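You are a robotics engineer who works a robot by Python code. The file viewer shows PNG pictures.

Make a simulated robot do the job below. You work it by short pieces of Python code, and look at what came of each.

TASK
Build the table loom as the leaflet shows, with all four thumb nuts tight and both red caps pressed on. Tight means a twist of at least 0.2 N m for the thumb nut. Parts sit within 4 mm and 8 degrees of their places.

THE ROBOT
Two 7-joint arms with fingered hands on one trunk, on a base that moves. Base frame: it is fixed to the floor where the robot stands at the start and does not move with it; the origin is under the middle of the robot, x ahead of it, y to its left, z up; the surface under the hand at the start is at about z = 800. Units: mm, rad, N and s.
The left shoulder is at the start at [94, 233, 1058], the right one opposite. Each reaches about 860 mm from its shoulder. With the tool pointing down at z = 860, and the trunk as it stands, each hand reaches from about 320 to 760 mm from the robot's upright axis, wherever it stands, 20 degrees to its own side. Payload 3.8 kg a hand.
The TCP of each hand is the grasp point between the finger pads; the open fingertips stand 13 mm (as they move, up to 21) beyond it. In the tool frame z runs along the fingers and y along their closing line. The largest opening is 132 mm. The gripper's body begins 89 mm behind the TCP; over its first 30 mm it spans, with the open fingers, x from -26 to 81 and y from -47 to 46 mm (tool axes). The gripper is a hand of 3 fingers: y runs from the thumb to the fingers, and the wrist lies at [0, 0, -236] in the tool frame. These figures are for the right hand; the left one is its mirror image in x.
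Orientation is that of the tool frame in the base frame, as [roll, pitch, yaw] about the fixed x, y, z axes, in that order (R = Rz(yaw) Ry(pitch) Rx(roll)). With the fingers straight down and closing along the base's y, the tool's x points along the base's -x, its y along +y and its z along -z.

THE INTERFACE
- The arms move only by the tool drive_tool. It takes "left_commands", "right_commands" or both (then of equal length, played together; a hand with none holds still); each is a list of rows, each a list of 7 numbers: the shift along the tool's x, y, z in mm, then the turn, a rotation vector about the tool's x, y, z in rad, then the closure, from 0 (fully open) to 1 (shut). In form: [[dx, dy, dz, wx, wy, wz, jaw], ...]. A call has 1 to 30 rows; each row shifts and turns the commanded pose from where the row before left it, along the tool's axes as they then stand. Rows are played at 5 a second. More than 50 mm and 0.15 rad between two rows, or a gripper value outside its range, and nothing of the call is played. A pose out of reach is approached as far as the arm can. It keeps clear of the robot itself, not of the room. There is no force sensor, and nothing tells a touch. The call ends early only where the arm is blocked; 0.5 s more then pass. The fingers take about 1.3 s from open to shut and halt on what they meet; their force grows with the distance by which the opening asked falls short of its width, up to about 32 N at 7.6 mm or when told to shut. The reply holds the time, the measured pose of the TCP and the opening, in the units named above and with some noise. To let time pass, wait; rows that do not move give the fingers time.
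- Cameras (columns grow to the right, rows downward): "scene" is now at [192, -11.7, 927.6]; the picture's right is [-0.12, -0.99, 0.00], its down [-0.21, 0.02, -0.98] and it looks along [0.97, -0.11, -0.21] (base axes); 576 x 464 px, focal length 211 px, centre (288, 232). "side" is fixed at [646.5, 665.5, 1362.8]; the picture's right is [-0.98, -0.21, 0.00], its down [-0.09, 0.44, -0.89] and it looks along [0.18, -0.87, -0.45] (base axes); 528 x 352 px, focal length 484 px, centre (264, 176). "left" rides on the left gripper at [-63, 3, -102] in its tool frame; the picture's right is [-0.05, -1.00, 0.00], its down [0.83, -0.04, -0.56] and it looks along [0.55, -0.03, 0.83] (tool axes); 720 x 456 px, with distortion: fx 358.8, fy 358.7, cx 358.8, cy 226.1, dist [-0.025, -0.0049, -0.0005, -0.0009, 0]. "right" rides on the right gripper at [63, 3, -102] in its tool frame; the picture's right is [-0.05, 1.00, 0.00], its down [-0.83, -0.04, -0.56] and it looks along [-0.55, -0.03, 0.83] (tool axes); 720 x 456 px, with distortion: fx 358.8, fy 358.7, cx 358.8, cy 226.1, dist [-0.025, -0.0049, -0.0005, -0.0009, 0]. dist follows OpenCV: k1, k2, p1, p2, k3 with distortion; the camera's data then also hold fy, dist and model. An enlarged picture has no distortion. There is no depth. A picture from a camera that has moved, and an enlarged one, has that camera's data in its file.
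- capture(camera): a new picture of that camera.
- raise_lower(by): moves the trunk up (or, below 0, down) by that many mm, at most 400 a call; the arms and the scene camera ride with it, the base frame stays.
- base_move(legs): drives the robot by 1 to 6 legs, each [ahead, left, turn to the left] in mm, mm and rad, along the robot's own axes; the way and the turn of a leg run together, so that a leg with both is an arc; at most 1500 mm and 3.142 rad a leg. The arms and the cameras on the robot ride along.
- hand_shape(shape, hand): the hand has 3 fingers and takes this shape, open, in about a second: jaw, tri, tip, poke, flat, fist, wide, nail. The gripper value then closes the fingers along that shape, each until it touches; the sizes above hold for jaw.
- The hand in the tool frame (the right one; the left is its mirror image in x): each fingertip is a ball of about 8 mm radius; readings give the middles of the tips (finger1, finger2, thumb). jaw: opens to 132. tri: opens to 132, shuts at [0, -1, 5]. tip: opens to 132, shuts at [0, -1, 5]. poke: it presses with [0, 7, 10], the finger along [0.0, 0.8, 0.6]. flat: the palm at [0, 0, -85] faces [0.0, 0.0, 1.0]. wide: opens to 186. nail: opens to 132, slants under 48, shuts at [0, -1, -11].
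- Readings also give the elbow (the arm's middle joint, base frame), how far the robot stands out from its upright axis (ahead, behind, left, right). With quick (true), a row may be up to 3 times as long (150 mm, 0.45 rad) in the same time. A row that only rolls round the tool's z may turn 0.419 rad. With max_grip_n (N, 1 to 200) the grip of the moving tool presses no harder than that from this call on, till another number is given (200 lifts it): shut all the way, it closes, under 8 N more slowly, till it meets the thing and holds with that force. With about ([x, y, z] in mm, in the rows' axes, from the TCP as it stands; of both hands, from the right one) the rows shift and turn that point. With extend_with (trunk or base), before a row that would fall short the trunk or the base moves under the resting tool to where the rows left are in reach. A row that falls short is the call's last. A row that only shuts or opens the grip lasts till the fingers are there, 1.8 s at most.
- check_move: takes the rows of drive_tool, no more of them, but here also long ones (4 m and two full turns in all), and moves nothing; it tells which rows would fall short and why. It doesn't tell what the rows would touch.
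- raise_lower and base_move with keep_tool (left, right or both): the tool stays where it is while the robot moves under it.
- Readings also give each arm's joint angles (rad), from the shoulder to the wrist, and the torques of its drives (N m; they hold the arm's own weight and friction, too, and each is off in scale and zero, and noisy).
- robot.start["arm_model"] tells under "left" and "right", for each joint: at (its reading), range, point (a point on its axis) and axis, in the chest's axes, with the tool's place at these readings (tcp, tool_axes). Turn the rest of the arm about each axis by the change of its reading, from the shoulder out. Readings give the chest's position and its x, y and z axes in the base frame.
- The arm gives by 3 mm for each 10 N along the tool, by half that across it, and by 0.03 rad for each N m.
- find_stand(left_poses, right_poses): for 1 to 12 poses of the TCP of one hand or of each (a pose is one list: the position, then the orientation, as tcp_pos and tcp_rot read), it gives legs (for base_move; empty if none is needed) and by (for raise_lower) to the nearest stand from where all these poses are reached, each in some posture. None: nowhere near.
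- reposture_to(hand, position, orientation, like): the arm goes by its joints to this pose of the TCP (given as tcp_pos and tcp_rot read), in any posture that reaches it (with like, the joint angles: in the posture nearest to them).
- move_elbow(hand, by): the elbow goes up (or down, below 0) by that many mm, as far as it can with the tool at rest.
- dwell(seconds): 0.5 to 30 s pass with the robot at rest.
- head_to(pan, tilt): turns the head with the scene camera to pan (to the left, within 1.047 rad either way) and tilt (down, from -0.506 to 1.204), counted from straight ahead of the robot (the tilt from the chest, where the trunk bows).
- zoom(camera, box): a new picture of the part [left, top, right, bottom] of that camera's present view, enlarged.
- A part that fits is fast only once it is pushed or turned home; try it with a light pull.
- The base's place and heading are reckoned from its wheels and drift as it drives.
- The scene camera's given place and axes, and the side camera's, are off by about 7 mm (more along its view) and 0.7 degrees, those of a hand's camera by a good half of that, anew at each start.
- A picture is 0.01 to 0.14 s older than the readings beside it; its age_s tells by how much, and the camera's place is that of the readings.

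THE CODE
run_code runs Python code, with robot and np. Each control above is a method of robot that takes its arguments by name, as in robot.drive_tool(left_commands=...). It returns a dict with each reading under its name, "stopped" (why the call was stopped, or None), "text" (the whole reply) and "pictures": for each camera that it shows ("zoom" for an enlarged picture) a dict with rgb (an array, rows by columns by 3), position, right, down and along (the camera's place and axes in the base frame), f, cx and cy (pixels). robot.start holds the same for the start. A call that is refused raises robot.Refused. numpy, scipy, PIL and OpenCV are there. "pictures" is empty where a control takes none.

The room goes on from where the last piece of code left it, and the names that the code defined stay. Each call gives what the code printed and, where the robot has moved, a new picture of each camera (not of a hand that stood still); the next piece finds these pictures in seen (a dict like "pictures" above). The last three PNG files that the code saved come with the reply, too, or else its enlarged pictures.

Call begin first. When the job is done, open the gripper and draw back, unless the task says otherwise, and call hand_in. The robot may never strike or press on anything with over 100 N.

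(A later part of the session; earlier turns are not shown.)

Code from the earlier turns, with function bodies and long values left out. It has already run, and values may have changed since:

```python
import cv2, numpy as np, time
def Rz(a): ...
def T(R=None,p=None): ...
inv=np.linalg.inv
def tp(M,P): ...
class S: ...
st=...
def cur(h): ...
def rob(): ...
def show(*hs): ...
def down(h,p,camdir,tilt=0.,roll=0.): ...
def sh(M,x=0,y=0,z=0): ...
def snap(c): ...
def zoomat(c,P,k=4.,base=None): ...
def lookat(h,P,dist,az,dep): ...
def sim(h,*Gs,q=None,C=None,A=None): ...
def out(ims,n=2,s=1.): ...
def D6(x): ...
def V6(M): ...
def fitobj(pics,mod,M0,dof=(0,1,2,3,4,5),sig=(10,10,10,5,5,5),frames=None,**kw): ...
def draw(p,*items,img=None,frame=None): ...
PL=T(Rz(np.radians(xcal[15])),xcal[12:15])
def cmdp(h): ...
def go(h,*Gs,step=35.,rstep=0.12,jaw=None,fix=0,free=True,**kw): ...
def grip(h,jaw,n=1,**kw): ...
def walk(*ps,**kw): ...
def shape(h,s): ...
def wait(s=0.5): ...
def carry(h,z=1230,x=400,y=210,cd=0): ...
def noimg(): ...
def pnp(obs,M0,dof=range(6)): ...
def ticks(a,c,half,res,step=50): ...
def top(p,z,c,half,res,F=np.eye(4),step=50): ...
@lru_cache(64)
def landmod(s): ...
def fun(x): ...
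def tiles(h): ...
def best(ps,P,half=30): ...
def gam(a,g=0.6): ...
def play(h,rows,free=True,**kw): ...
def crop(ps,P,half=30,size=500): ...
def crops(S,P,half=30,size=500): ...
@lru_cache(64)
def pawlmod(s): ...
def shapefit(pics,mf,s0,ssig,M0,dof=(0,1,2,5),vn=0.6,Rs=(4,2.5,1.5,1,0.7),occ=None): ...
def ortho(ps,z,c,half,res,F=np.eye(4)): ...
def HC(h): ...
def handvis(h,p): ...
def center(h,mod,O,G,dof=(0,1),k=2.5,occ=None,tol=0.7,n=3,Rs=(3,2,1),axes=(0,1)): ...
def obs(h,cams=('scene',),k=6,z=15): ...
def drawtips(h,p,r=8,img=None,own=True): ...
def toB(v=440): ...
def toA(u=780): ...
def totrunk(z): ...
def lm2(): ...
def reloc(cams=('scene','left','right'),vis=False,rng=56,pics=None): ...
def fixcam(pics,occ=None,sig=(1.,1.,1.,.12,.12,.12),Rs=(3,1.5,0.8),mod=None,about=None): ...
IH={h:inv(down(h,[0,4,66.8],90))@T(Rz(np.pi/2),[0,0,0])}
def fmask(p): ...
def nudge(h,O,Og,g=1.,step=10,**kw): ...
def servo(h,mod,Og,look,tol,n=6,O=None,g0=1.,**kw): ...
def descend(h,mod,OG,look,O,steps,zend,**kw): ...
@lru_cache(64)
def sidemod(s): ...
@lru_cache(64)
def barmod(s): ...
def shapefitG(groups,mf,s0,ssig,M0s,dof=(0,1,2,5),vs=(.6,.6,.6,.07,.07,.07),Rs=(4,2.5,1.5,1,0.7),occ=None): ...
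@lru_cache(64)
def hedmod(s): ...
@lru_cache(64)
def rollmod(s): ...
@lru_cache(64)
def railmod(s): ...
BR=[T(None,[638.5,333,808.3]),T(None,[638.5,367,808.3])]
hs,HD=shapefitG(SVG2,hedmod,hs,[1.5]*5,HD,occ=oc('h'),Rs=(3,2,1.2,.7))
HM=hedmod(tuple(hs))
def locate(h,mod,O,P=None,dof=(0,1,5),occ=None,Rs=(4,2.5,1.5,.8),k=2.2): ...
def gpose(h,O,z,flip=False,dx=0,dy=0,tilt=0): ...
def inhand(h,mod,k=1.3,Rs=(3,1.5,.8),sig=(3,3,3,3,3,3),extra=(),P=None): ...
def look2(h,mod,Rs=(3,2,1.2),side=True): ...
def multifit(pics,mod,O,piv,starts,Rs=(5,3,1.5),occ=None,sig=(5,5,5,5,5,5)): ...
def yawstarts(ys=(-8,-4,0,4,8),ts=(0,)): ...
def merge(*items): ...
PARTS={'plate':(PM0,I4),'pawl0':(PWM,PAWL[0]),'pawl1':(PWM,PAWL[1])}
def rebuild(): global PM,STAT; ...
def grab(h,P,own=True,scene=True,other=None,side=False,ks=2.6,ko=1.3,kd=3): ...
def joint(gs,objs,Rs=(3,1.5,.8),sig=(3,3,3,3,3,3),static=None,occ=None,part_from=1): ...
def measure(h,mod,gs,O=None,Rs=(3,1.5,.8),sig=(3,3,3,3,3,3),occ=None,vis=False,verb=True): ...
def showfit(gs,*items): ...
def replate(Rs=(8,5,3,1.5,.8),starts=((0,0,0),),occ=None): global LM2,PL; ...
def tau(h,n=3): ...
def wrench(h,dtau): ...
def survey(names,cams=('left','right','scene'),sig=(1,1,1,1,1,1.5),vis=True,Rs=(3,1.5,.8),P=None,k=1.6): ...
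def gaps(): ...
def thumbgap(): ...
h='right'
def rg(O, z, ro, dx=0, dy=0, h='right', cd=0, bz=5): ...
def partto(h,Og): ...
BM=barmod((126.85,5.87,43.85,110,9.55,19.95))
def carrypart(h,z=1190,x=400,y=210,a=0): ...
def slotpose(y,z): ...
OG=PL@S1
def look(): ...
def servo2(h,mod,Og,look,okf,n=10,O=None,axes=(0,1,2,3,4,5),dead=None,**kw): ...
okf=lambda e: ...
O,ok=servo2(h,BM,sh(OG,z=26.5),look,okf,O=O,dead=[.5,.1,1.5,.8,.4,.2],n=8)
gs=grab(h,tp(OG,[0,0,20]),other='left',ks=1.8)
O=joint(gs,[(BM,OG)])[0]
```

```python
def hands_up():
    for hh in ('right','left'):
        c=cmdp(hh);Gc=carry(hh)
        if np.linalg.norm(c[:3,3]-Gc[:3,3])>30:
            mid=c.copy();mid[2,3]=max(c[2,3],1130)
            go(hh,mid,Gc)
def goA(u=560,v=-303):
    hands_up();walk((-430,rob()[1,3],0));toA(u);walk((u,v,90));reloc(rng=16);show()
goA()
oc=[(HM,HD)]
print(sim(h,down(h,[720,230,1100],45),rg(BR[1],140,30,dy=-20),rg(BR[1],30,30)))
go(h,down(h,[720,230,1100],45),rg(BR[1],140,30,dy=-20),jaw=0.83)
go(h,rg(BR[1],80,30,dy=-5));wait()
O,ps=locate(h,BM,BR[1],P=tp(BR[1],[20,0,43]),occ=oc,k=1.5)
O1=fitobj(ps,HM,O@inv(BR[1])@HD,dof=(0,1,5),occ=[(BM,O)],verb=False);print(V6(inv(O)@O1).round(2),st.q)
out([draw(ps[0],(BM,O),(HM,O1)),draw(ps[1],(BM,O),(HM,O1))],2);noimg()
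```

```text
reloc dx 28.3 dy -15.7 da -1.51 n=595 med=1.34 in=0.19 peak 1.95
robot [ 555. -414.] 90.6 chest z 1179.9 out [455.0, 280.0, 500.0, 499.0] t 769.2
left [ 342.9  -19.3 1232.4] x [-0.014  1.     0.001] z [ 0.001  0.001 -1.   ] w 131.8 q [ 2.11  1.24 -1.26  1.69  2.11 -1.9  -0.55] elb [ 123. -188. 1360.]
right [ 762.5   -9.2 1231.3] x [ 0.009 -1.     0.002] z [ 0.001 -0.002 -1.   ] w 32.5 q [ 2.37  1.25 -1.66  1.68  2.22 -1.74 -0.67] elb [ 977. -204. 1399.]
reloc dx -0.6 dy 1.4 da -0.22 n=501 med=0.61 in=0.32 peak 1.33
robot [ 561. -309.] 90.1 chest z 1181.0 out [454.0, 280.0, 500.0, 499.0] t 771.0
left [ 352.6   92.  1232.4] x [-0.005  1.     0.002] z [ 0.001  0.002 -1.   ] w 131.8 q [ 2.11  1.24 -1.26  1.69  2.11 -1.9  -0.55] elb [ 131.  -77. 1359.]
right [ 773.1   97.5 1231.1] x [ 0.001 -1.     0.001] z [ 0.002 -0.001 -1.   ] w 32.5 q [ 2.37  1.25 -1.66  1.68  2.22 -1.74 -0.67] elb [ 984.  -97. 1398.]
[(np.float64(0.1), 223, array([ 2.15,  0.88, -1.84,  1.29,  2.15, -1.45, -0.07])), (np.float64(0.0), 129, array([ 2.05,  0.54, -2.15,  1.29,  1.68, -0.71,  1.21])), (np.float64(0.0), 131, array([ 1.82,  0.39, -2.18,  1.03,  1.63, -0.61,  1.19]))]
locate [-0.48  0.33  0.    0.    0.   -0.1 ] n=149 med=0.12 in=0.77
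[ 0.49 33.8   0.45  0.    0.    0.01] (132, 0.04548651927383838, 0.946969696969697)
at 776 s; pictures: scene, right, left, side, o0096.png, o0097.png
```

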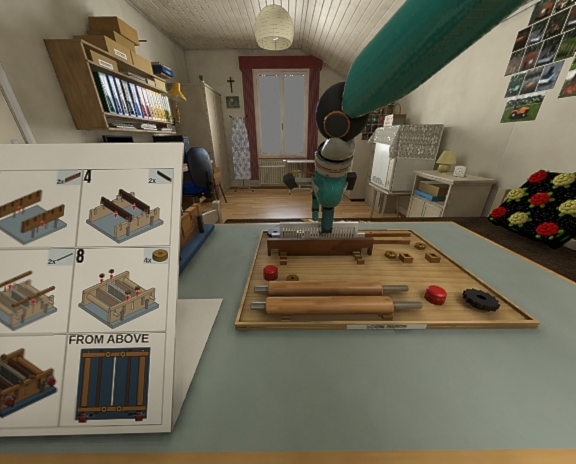

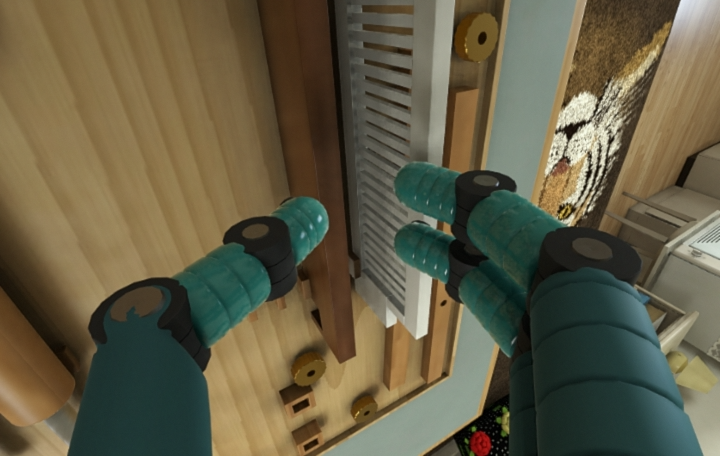

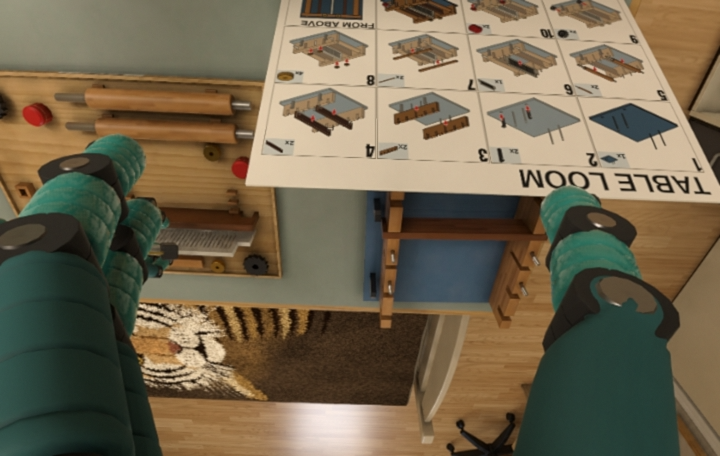

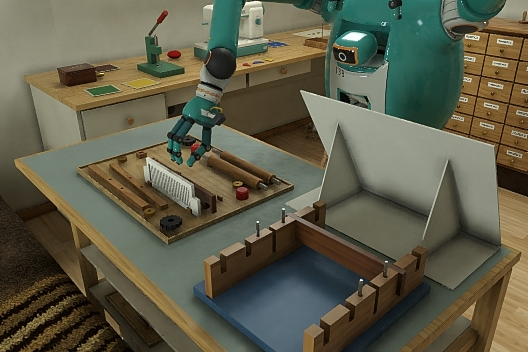

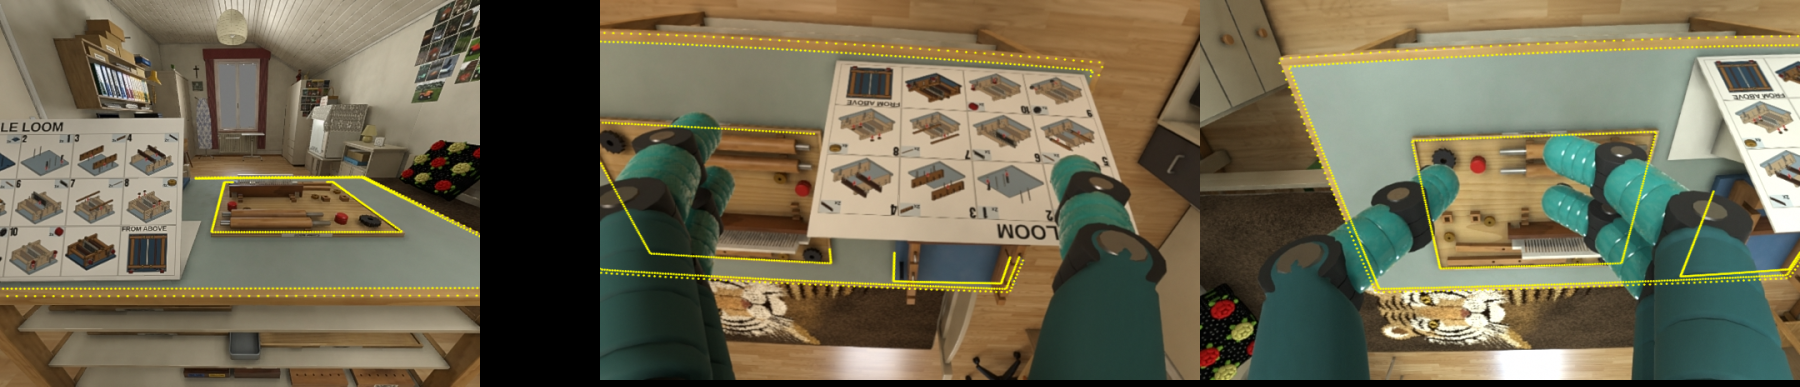

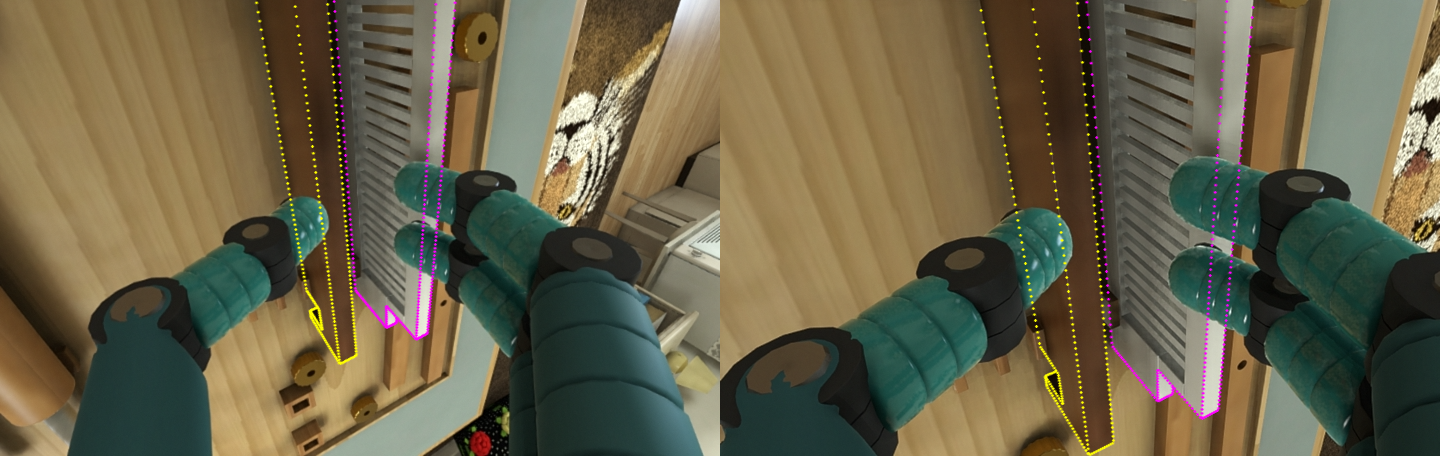

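```python
BR[1]=O;HD=O1;oc=[(HM,HD)]
G=rg(BR[1],63,30,dy=-0.3);go(h,G)
im=center(h,BM,BR[1],G,dof=(0,1,5),k=1.5,occ=oc,tol=0.6,axes=(1,))
ims=[]
for dz in (12,11,11):
    go(h,sh(cmdp(h),z=-dz),free=False,step=6);G=sh(G,z=-dz)
    im=center(h,BM,BR[1],G,dof=(0,1,5),k=1.5,occ=oc,tol=0.8,axes=(1,),n=2)
    O,ps=locate(h,BM,BR[1],P=tp(BR[1],[20,0,43]),occ=oc,k=1.5)
    O1=fitobj(ps,HM,O@inv(BR[1])@HD,dof=(0,1,3,5),occ=[(BM,O)],verb=False);print('reed',V6(inv(O)@O1).round(2),st.q)
    ims.append(draw(ps[1],(BM,O),(HM,O1)))
print((inv(O)@cur(h)@[0,0,5,1]).round(1))
s2=zoomat('side',tp(O,[0,0,40]),6)
out(ims[1:]+[s2.rgb],3);noimg()
```

```text
off [ 1.95  1.75 -0.64] n=65 med=0.14 in=0.65
  off [-0.36 -1.07  1.28] n=67 med=0.15 in=0.85
  off [0.61 0.24 0.13] n=70 med=0.19 in=0.67
  off [ 0.62  0.84 -0.14] n=66 med=0.09 in=0.76
  off [ 1.96  0.45 -1.39] n=65 med=0.19 in=0.62
locate [-1.27 -3.01  0.    0.    0.    0.14] n=156 med=0.18 in=0.68
reed [ 0.53 33.91  0.45  0.62  0.   -0.11] (104, 0.09635994226093963, 0.875)
  off [-0.81 -0.23 -0.21] n=59 med=0.15 in=0.78
locate [-1.98 -0.5   0.    0.    0.    0.2 ] n=159 med=0.14 in=0.70
reed [ 0.95 34.47  0.45  0.75  0.   -0.14] (98, 0.08927785896245966, 0.9387755102040817)
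  off [ 1.13 -0.15  0.29] n=45 med=0.25 in=0.53
locate [-3.26 -2.35  0.    0.    0.    0.19] n=151 med=0.22 in=0.60
reed [ 0.32 33.86  0.45  0.87  0.   -0.11] (93, 0.10767522594981101, 0.8064516129032258)
[ 3.3  0.7 29.2  1. ]
at 783 s; pictures: scene, right, side, o0099.png
```

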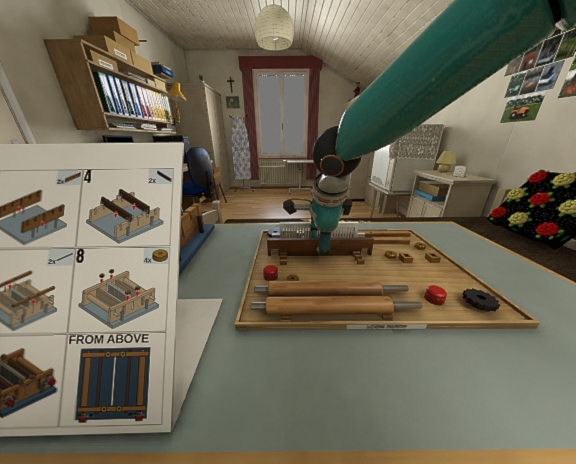

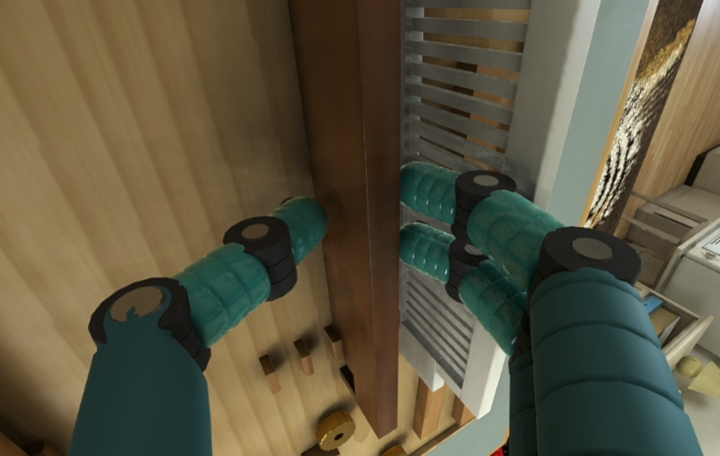

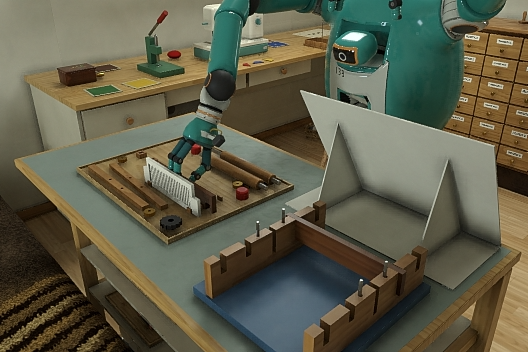

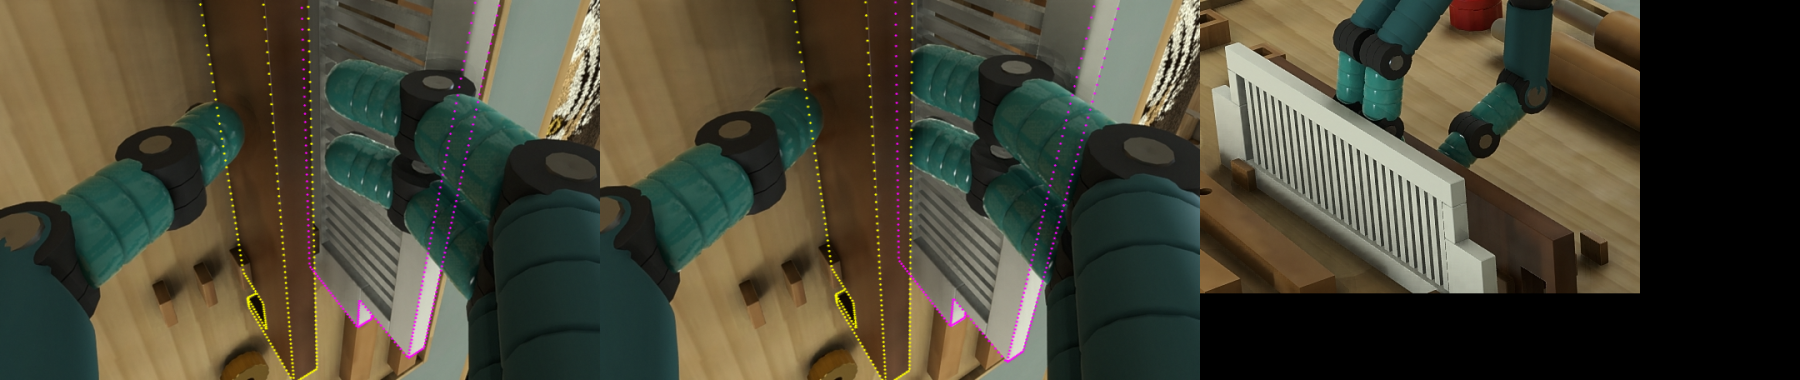

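```python
O=fitobj(ps,BM,O,Rs=(3,2,1,.7),occ=oc,verb=False);print((inv(O)@handvis(h,ps[0])@[0,0,5,1]).round(1),st.q,V6(inv(BR[1])@O).round(2))
zb=(inv(O)@handvis(h,ps[0])@[0,0,5,1])[2]
if zb>29.5: go(h,sh(cmdp(h),z=28.5-zb),free=False)
grip(h,1.0,max_grip_n=10);wait();print(st.r['right_gripper_width'])
IH[h]=inv(cur(h))@O;I0=IH[h].copy()
im0=inhand(h,BM,Rs=(6,4,2,1,.7),sig=(3,3,3,8,3,3))
go(h,sh(cmdp(h),z=14),free=False,step=4);wait()
im1=inhand(h,BM,Rs=(6,4,2,1,.7),sig=(3,3,3,8,3,3));print(st.r['right_gripper_width'],V6(inv(BR[1])@cur(h)@IH[h]).round(1))
s2=zoomat('side',tp(O,[0,0,40]),6)
out([im0,im1,s2.rgb],3);noimg()
```

```text
[-3.3 -1.8 31.6  1. ] (151, 0.049584775151222824, 0.9139072847682119) [ 3.33 -0.79 -2.32  0.2   0.23  0.23]
11.3
inhand [-0.5   0.78  1.27  5.34  0.03 -0.04] n=44 med=0.03 in=0.93
inhand [-1.22  1.27 -0.12  6.14  5.22  1.17] n=45 med=0.13 in=0.73
10.9 [ 1.5  2.3 12.9 11.8  5.4  1.6]
at 788 s; pictures: scene, right, side, o0101.png
```

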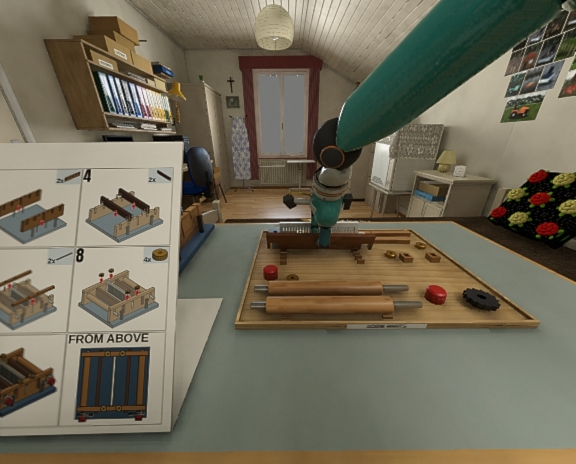

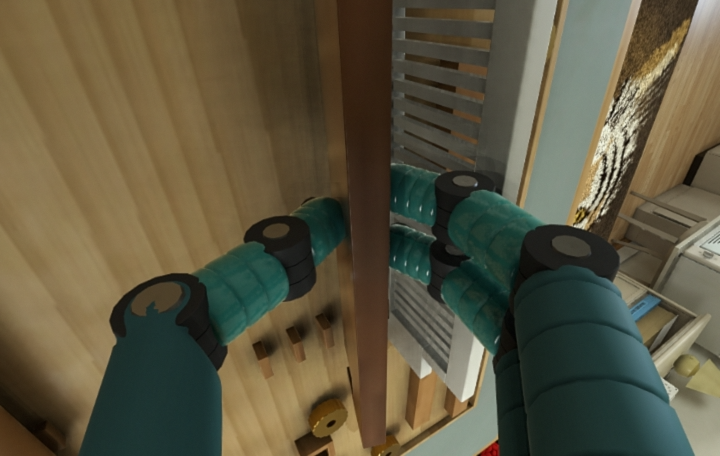

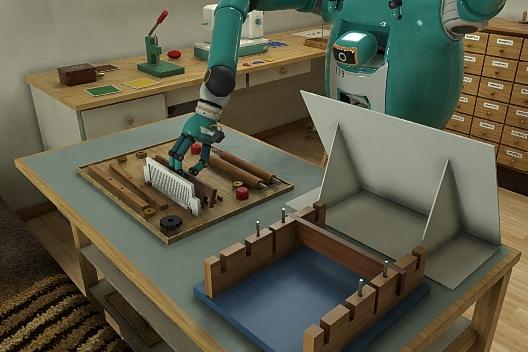

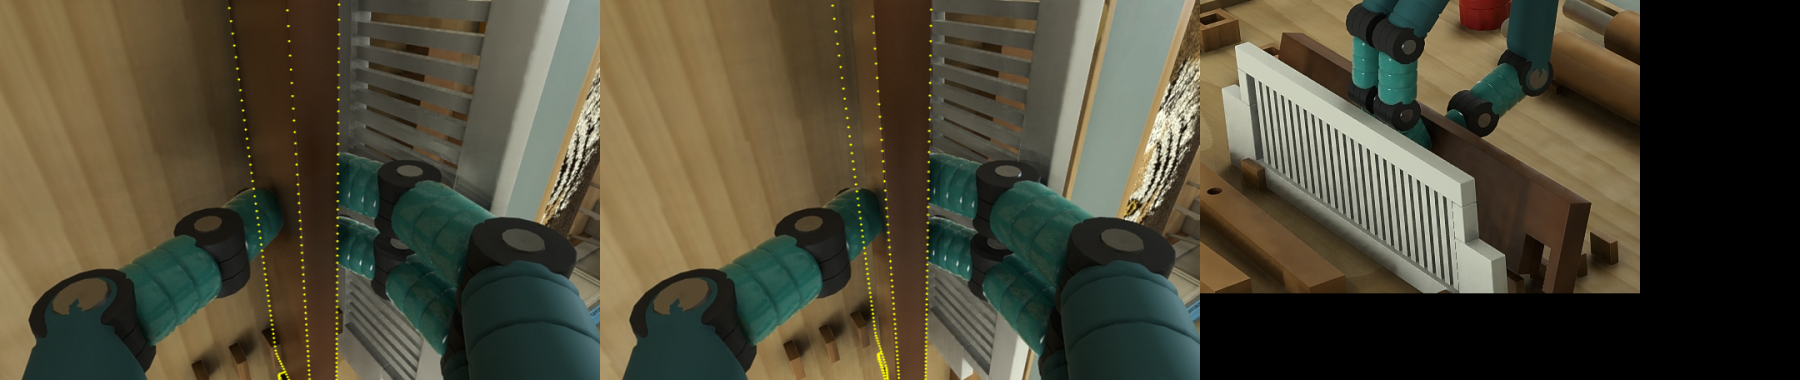

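```python
go(h,sh(cmdp(h),z=25),free=False,step=6);go(h,sh(cmdp(h),z=70,y=-10),free=False,step=15)
grip(h,1.0,max_grip_n=15);wait()
def inhand2(h,mod,Rs=(6,4,2,1,.7),sig=(4,4,4,8,5,3),ks=2.5,P=None):
    ps=[snap(h)];H=handvis(h,ps[0]);O=H@IH[h];P_=tp(O,[0,0,20]) if P is None else P
    ps+=[zoomat(h,P_,1.3),zoomat('scene',P_,ks)]
    O2=fitobj(ps,mod,O,Rs=Rs,sig=sig,verb=False);print('inhand2',V6(inv(O)@O2).round(2),'n=%d med=%.2f in=%.2f'%st.q)
    O2=fitobj(ps[:2],mod,O2,Rs=(1.5,.8),sig=(1,1,1,2,.3,.5),verb=False);print('   own',V6(inv(O)@O2).round(2),'n=%d med=%.2f in=%.2f'%st.q)
    IH[h]=inv(H)@O2;return [draw(ps[0],(mod,O2)),draw(ps[2],(mod,O2))]
ims=inhand2(h,BM)
print(st.r['right_gripper_width'],V6(inv(BR[1])@cur(h)@IH[h]).round(1),(inv(IH[h])@[0,0,5,1]).round(1))
out(ims,2);noimg()
```

```text
inhand2 [ 3.61  2.65 -0.93  3.13 -1.45 -0.31] n=237 med=0.59 in=0.37
   own [ 3.79  2.39  0.28  3.4  -1.59 -0.43] n=135 med=0.19 in=0.57
10.3 [  6.3  -4.2 108.4  15.1   3.8   0.9] [-6.8  1.4 26.5  1. ]
at 792 s; pictures: scene, right, side, o0103.png
```

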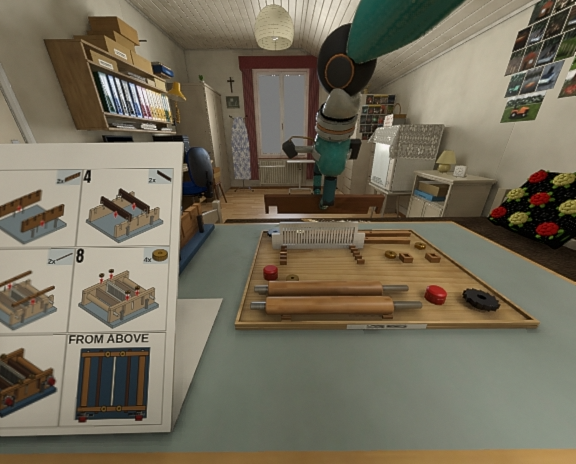

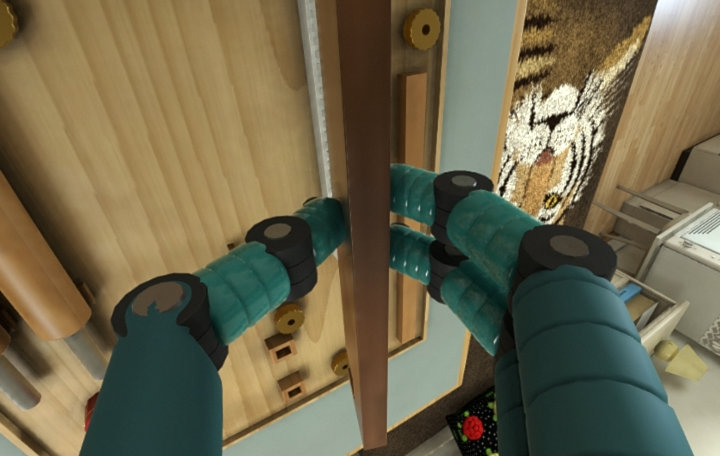

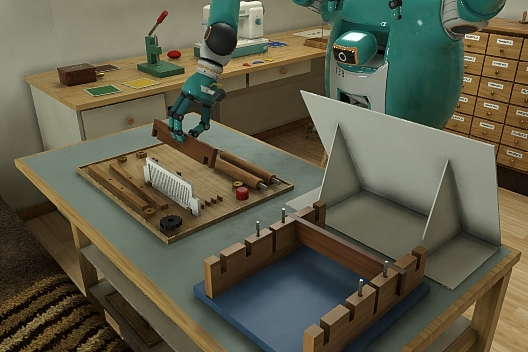

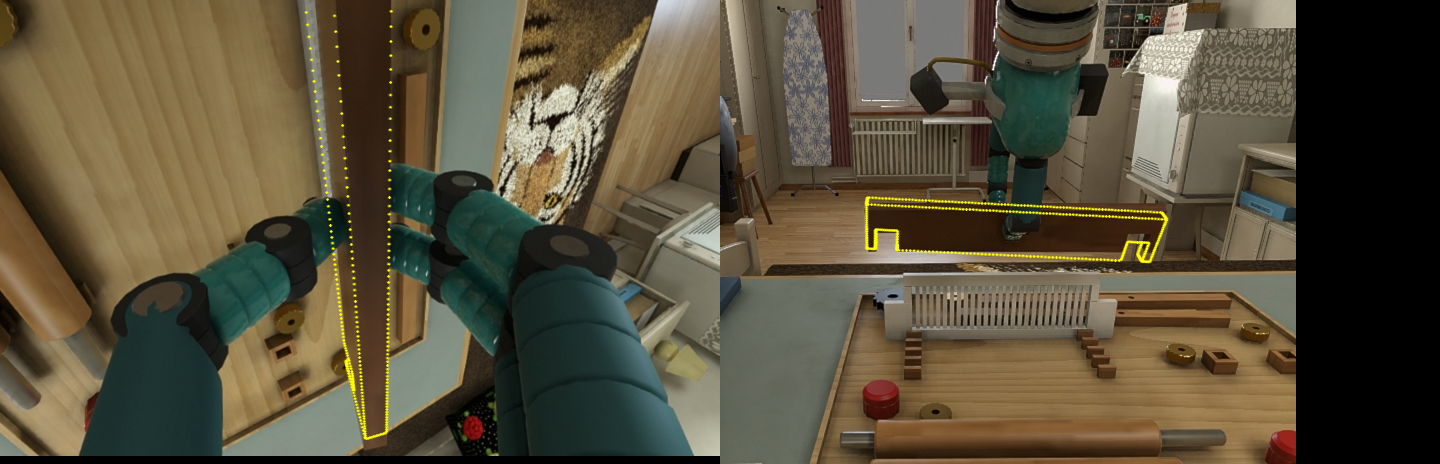

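```python
go(h,sh(cmdp(h),z=40),down(h,[650,130,1030],0,0,12));wait()
def msfit(ps,mod,O,piv,starts,Rs=(5,3,1.5,.8),sig=(4,4,4,6,4,3)):
    best=None
    for s_ in starts:
        O1=O@T(np.eye(3),piv)@D6(np.array(s_,float))@T(np.eye(3),-np.array(piv,float))
        try: O2=fitobj(ps,mod,O1,Rs=Rs,sig=sig,verb=False)
        except Exception as e: continue
        sc_=st.q[0]*st.q[2]
        if best is None or sc_>best[0]: best=(sc_,O2,st.q)
    st.q=best[2];return best[1]
ps=[snap(h)];H=handvis(h,ps[0]);O=H@IH[h];ps+=[zoomat(h,tp(O,[0,0,20]),1.3),zoomat('scene',tp(O,[0,0,20]),1.6)]
O2=msfit(ps,BM,O,[0,0,28],[[dx,0,0,r_,p_,0] for dx in (0,-4) for r_ in (0,5,10) for p_ in (-3,0,3)])
print(V6(inv(O)@O2).round(2),st.q);IH[h]=inv(H)@O2
print(V6(O2).round(1),(inv(IH[h])@[0,0,5,1]).round(1))
out([draw(ps[0],(BM,O2)),draw(ps[2],(BM,O2))],2);noimg()
```

```text
[-1.22  2.77  0.26  3.97 -3.83 -0.93] (269, 0.1392944611356168, 0.7026022304832714)
[655.9 128.4 996.4   1.4   0.3  -0.8] [-3.8  0.4 26.6  1. ]
at 795 s; pictures: scene, right, side, o0105.png
```

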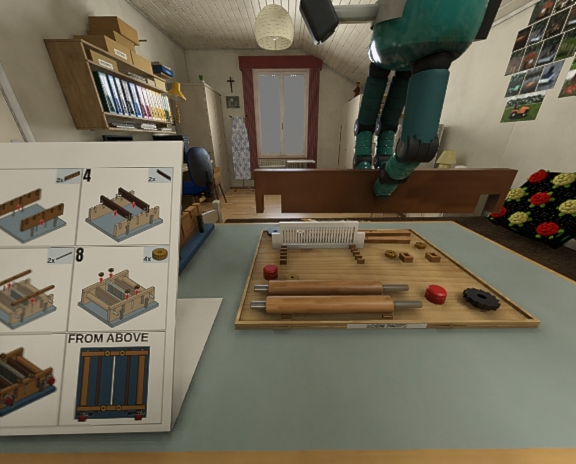

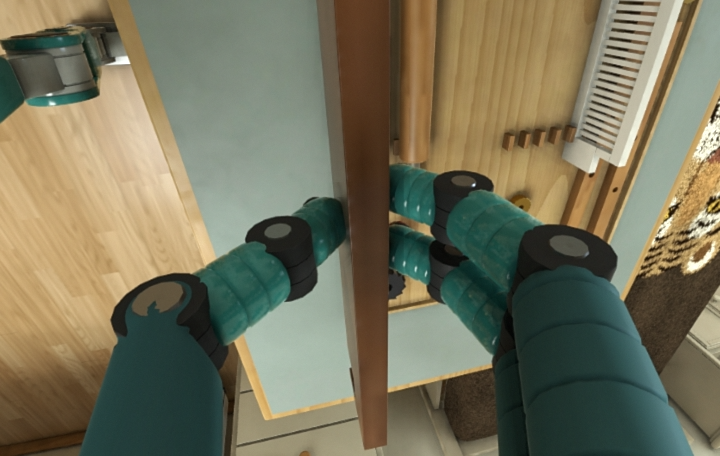

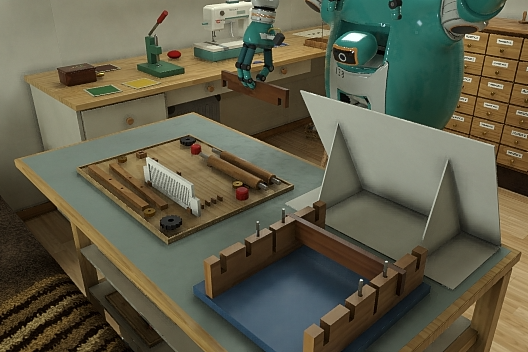

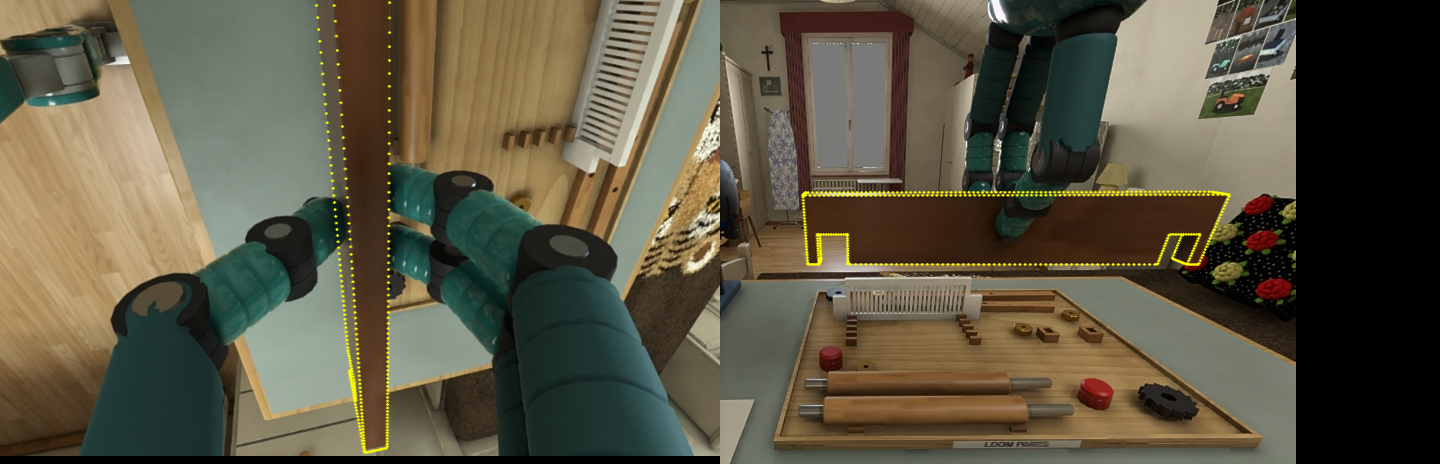

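```python
def goB(v=470,u=-315):
    walk((rob()[0,3],-430,90));toB(v);walk((u,v,0));reloc(rng=16);show()
go(h,sh(cmdp(h),z=80),carrypart(h))
goB(475)
im=inhand(h,BM)
OG=PL@slotpose(62,26.3)
Gs=[partto(h,T(Rz(0),[130,400,1150])),partto(h,sh(OG,z=110))]
print(sim(h,*Gs,partto(h,OG)))
GL=lookat('left',tp(OG,[0,0,50]),330,-85,33);print(GL[:3,3].round(0),sim('left',sh(GL,z=120,y=40),GL))
```

```text
reloc dx -16.4 dy 1.7 da 0.46 n=725 med=1.01 in=0.24 peak 1.67
robot [-405.  476.] -1.1 chest z 1182.6 out [449.0, 280.0, 499.0, 530.0] t 821.8
left [  -4.6  678.9 1231.6] x [ 1.    -0.015  0.   ] z [-0. -0. -1.] w 131.8 q [ 2.09  1.24 -1.27  1.69  2.11 -1.89 -0.56] elb [-169.  907. 1360.]
right [ -17.1  261.5 1219.7] x [-1.     0.007 -0.003] z [ 0.004  0.185 -0.983] w 10.3 q [ 2.3   1.37 -1.64  1.75  2.29 -1.61 -0.72] elb [-229.   20. 1387.]
reloc dx -1.1 dy -0.0 da 0.01 n=651 med=0.59 in=0.28 peak 1.25
robot [-314.  474.] 0.1 chest z 1181.7 out [447.0, 280.0, 500.0, 530.0] t 823.5
left [  83.6  684.7 1232.6] x [1.    0.002 0.002] z [ 0.002 -0.001 -1.   ] w 131.8 q [ 2.09  1.24 -1.27  1.69  2.11 -1.89 -0.56] elb [ -84.  910. 1360.]
right [  78.5  267.3 1220.9] x [-1.    -0.011 -0.001] z [-0.001  0.184 -0.983] w 10.3 q [ 2.3   1.37 -1.64  1.75  2.29 -1.61 -0.72] elb [-130.   20. 1383.]
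inhand [ 0.25  0.68 -1.24  1.13 -0.1   0.62] n=48 med=0.08 in=0.90
[(np.float64(0.0), 139, array([ 2.26,  0.98, -1.65,  1.58,  2.27, -1.44, -0.57])), (np.float64(0.0), 148, array([ 1.99,  0.69, -1.77,  1.5 ,  2.07, -1.1 , -0.55])), (np.float64(0.0), 98, array([ 1.83,  0.59, -1.86,  1.46,  1.95, -0.92, -0.53]))]
[ 151.  641. 1006.] [(np.float64(0.0), 457, array([ 1.61,  1.32, -1.06,  1.68,  2.07, -1.49, -2.26])), (np.float64(0.1), 434, array([ 1.44,  1.23, -1.16,  1.8 ,  1.89, -1.24, -2.2 ]))]
at 823 s; pictures: scene, right, left, side, 1960_zoom.png
```

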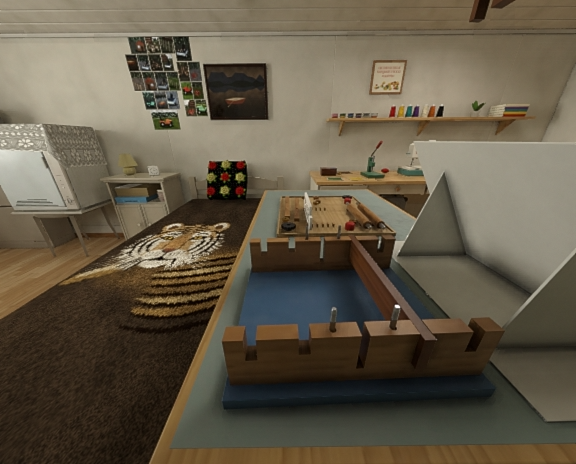

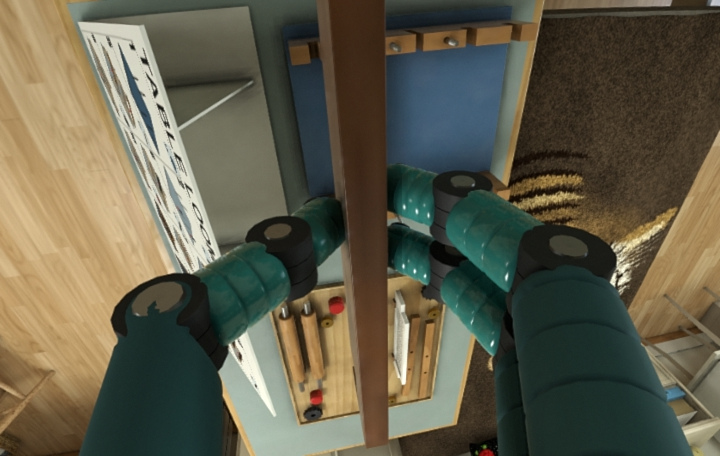

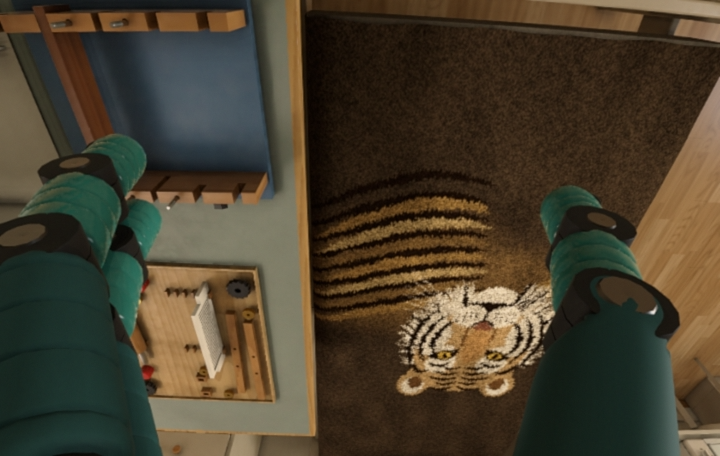

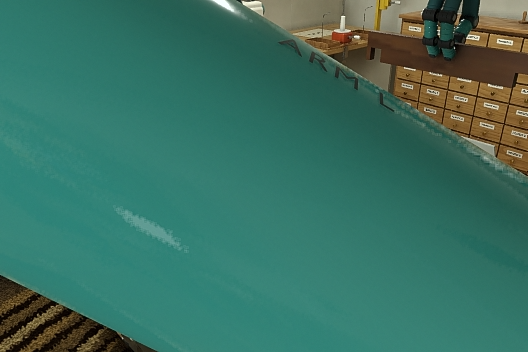

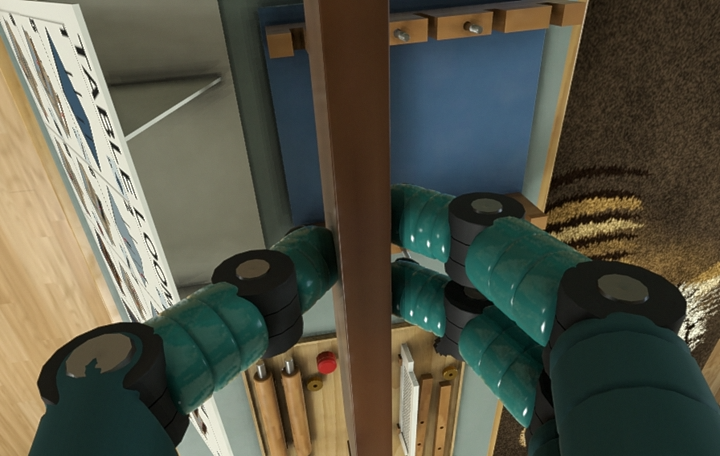

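```python
go(h,*Gs);go('left',sh(GL,z=120,y=40),GL)
go(h,partto(h,sh(OG,z=75)));wait()
gs=look();O=measure(h,BM,gs,Rs=(8,5,3,1.5,.8),vis=True);print(V6(inv(OG)@O).round(2))
if st.q[2]>0.65:
    nudge(h,O,sh(OG,z=48))
    O,ok=servo2(h,BM,sh(OG,z=47.5),look,lambda e:abs(e[0])<.33 and abs(e[1])<.8 and abs(e[5])<.4 and abs(e[3])<.8 and abs(e[4])<.4,dead=[.1,.2,1.5,.5,.3,.2])
noimg()
```

```text
(318, 0.1280728084368939, 0.7672955974842768) (2079, 0.14324896175944254, 0.7296777296777297) 
 [[ 0.22 -0.99  0.01 -0.04 -0.03  0.05]
 [-0.15  0.47 -0.41  0.05 -0.04  0.05]
 [-0.77  0.4  -0.11  0.06 -0.04 -0.08]] [0.083 0.071 0.071 0.119 0.038 0.029]
[-2.4   1.73 74.38  0.93  0.43  0.25]
  e [-0.2  -0.94  2.13  0.18 -0.08 -0.25] in=0.77
  e [ 0.06 -0.46  0.29  0.21 -0.08 -0.25] in=0.78
at 834 s; pictures: scene, right, left, side, o0107.png
```

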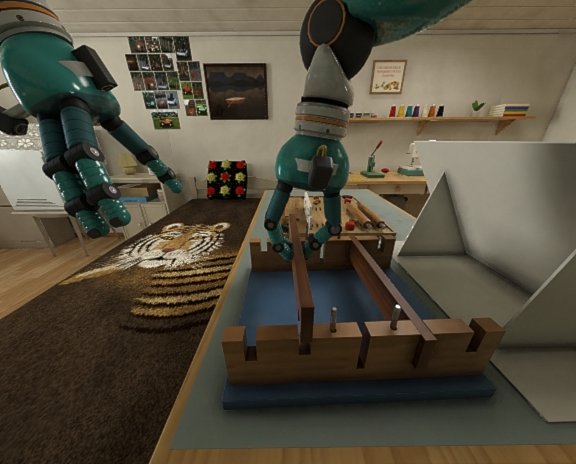

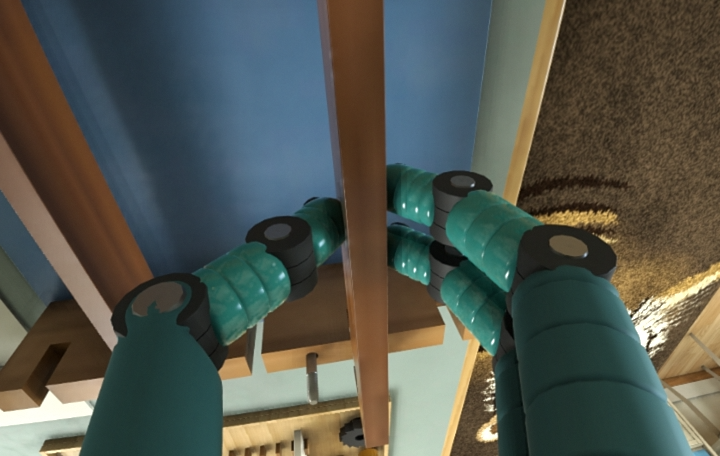

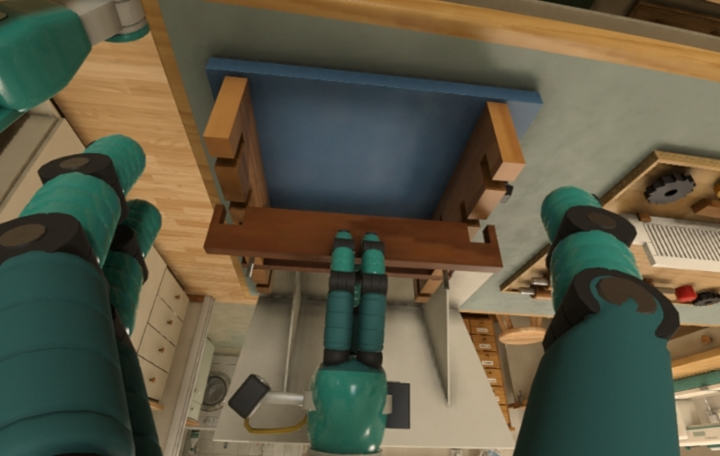

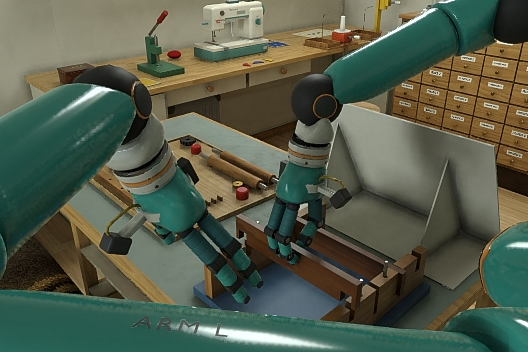

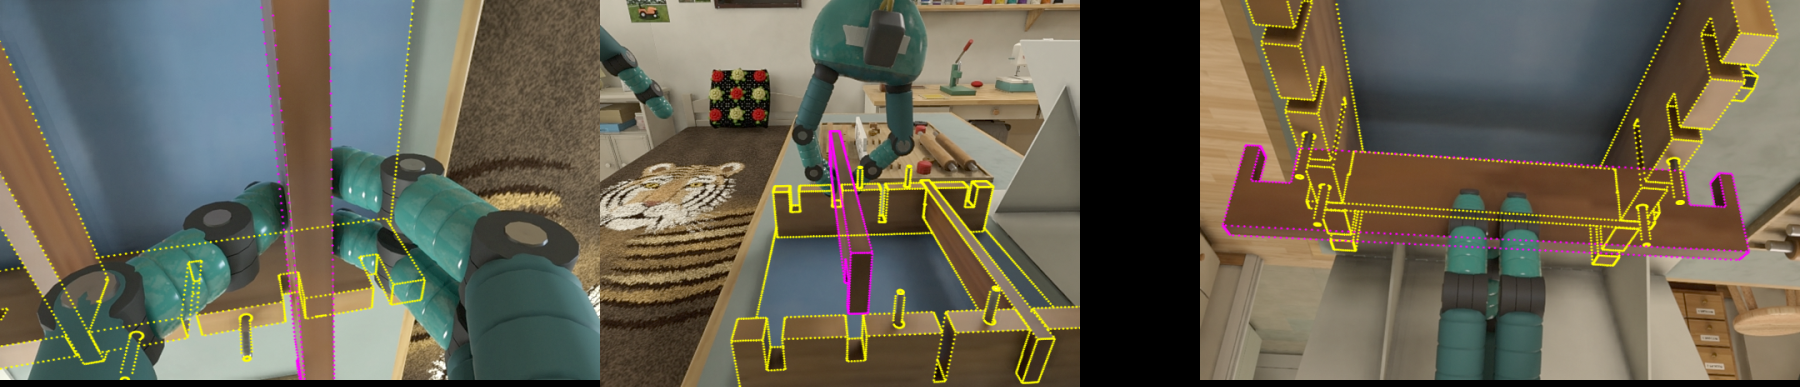

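```python
IH0=IH[h].copy()
O=descend(h,BM,OG,look,O,[5,5,6,6],26.5)
if (inv(OG)@O)[2,3]<28.5:
    O,ok=servo2(h,BM,sh(OG,z=26.5),look,okf,O=O,dead=[.5,.1,1.5,.8,.4,.15],n=10)
    if ok: O=descend(h,BM,OG,look,O,[3.5,3.5,4,5,5,4,3],0.0)
noimg()
```

```text
e [ 0.13 -0.46 43.55  0.24 -0.13 -0.25] slip [-0.1  0.1  0.   0.  -0.1  0. ] in=0.74
  e [ 0.11 -0.43 39.21  0.23 -0.1  -0.23] slip [-0.2  0.  -0.   0.  -0.1  0.1] in=0.74
  e [ 0.09 -0.43 32.48  0.29 -0.09 -0.24] slip [-0.1 -0.  -0.   0.1 -0.1  0. ] in=0.71
  e [ 0.25 -1.13 26.83  0.23  0.02 -0.29] slip [-0.1 -0.1  0.1  0.   0.1 -0. ] in=0.80
  e [ 0.25 -1.13  0.33  0.23  0.02 -0.29] in=0.80
  e [ 0.21 -0.2   0.6   0.32 -0.05  0.35] in=0.78
  e [ 0.15 -0.28  0.5   0.3  -0.06  0.35] in=0.80
  e [-0.75 -0.05  1.3   1.1  -0.12 -0.05] in=0.75
  e [-0.64 -0.43  0.16  0.58 -0.45  0.07] in=0.76
  e [ 0.47  0.34  0.66  0.38 -0.65  0.01] in=0.80
  e [ 0.35 -0.39 22.95  0.87 -0.83 -0.34] slip [ 0.3  0.5  0.2  1.5 -0.8 -0.1] in=0.69
  e [ 0.43 -0.57 22.37 -0.15 -1.08 -0.38] slip [ 0.4 -0.   0.6  0.4 -1.  -0.1] in=0.73
  stalled
at 845 s; pictures: scene, right, side
```

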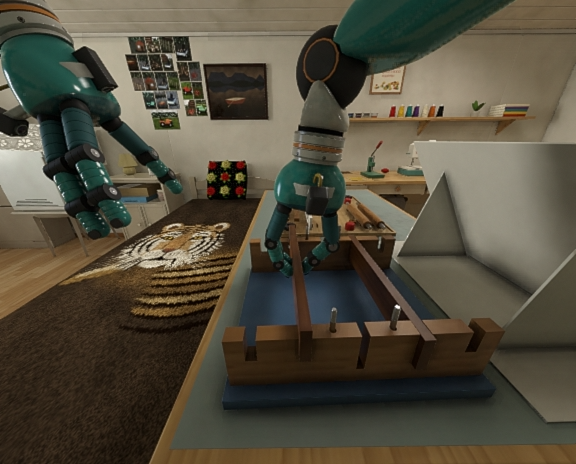

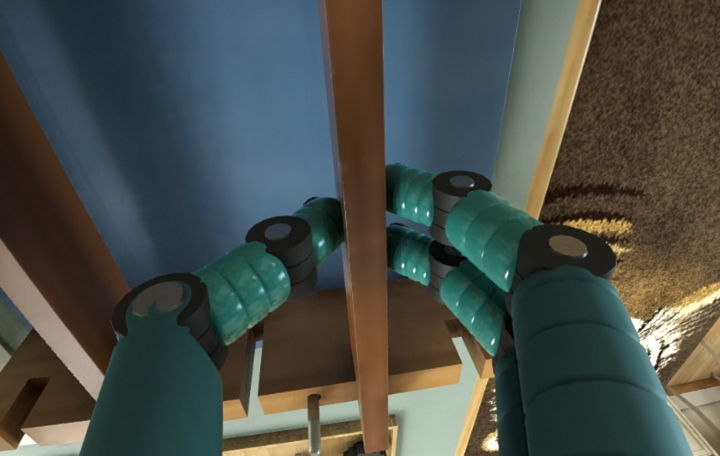

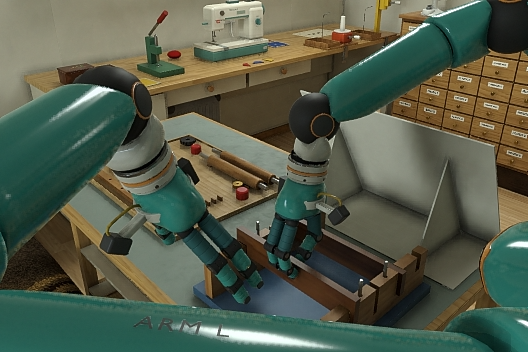

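```python
go(h,sh(cmdp(h),z=3.5),free=False,step=3);wait();O=measure(h,BM,look(),verb=False);e=V6(inv(OG)@O);print(e.round(2))
def ends(e,L=110,zr=20): 
    y=e[1]-np.radians(e[3])*zr;return np.array([y+np.radians(e[5])*L,y-np.radians(e[5])*L]),np.array([e[2]-np.radians(e[4])*L,e[2]+np.radians(e[4])*L])
for i in range(8):
    e=V6(inv(OG)@O);ye,ze=ends(e);print('ends y',ye.round(2),'z',ze.round(2))
    if np.abs(ye).max()<0.45: break
    Og=OG@D6(np.array([e[0],0,e[2],e[3],e[4],0]));nudge(h,O,Og,0.8);wait();O=measure(h,BM,look(),verb=False)
if np.abs(ye).max()<0.45:
    IH0=IH[h].copy();O=descend(h,BM,OG,look,O,[3,3],0.0)
noimg()
```

```text
[ 1.01  0.42 23.62  0.87 -0.57  0.  ]
ends y [0.12 0.11] z [24.72 22.51]
  e [ 1.02  0.4  20.82  0.96 -0.25  0.01] slip [-0.3  0.1 -0.   0.1  0.3  0. ] in=0.73
  e [ 1.    0.37 20.17 -0.02 -0.02 -0.01] slip [-0.4 -0.4  0.4 -0.9  0.6  0. ] in=0.73
  stalled
at 848 s; pictures: scene, side
```

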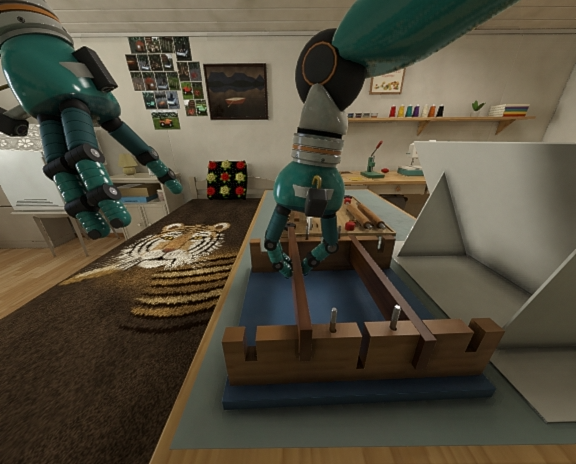

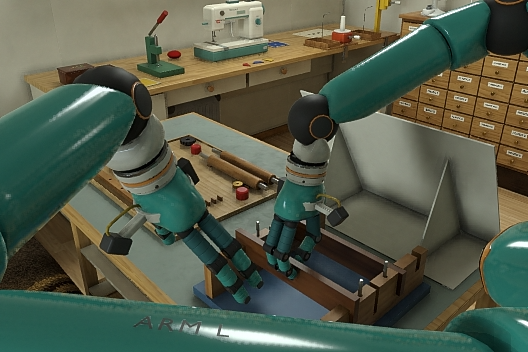

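```python
go(h,sh(cmdp(h),z=3.5,x=-1),free=False,step=3)
O,ok=servo2(h,BM,sh(OG,z=21.5),look,lambda e:abs(e[0]-.1)<.35,axes=(0,),n=6)
if ok:
    IH0=IH[h].copy();O=descend(h,BM,OG,look,O,[3,4,5,5,4,3],0.0)
noimg()
```

```text
e [ 0.14  0.05 -0.91  0.41 -0.05  0.09] in=0.75
  e [ 0.29  0.42 17.17  0.2   0.06  0.01] slip [ 0.  -0.1 -0.1 -0.2  0.1 -0.1] in=0.75
  e [-0.42  0.47 12.8   0.31 -0.34  0.02] slip [ 0.2 -0.1  0.  -0.1 -0.2 -0.1] in=0.69
  e [-0.42  0.52  7.5   0.51 -0.22 -0.08] slip [ 0.2  0.  -0.   0.1 -0.2 -0.2] in=0.69
  e [-0.33  0.58  2.85  0.51 -0.28 -0.02] slip [ 0.1  0.1  0.   0.1 -0.2 -0.1] in=0.70
  e [-0.49  0.55  0.54  0.64 -0.14  0.02] slip [ 0.1  0.1  0.   0.2 -0.1 -0.1] in=0.69
at 855 s; pictures: scene, right, side
```

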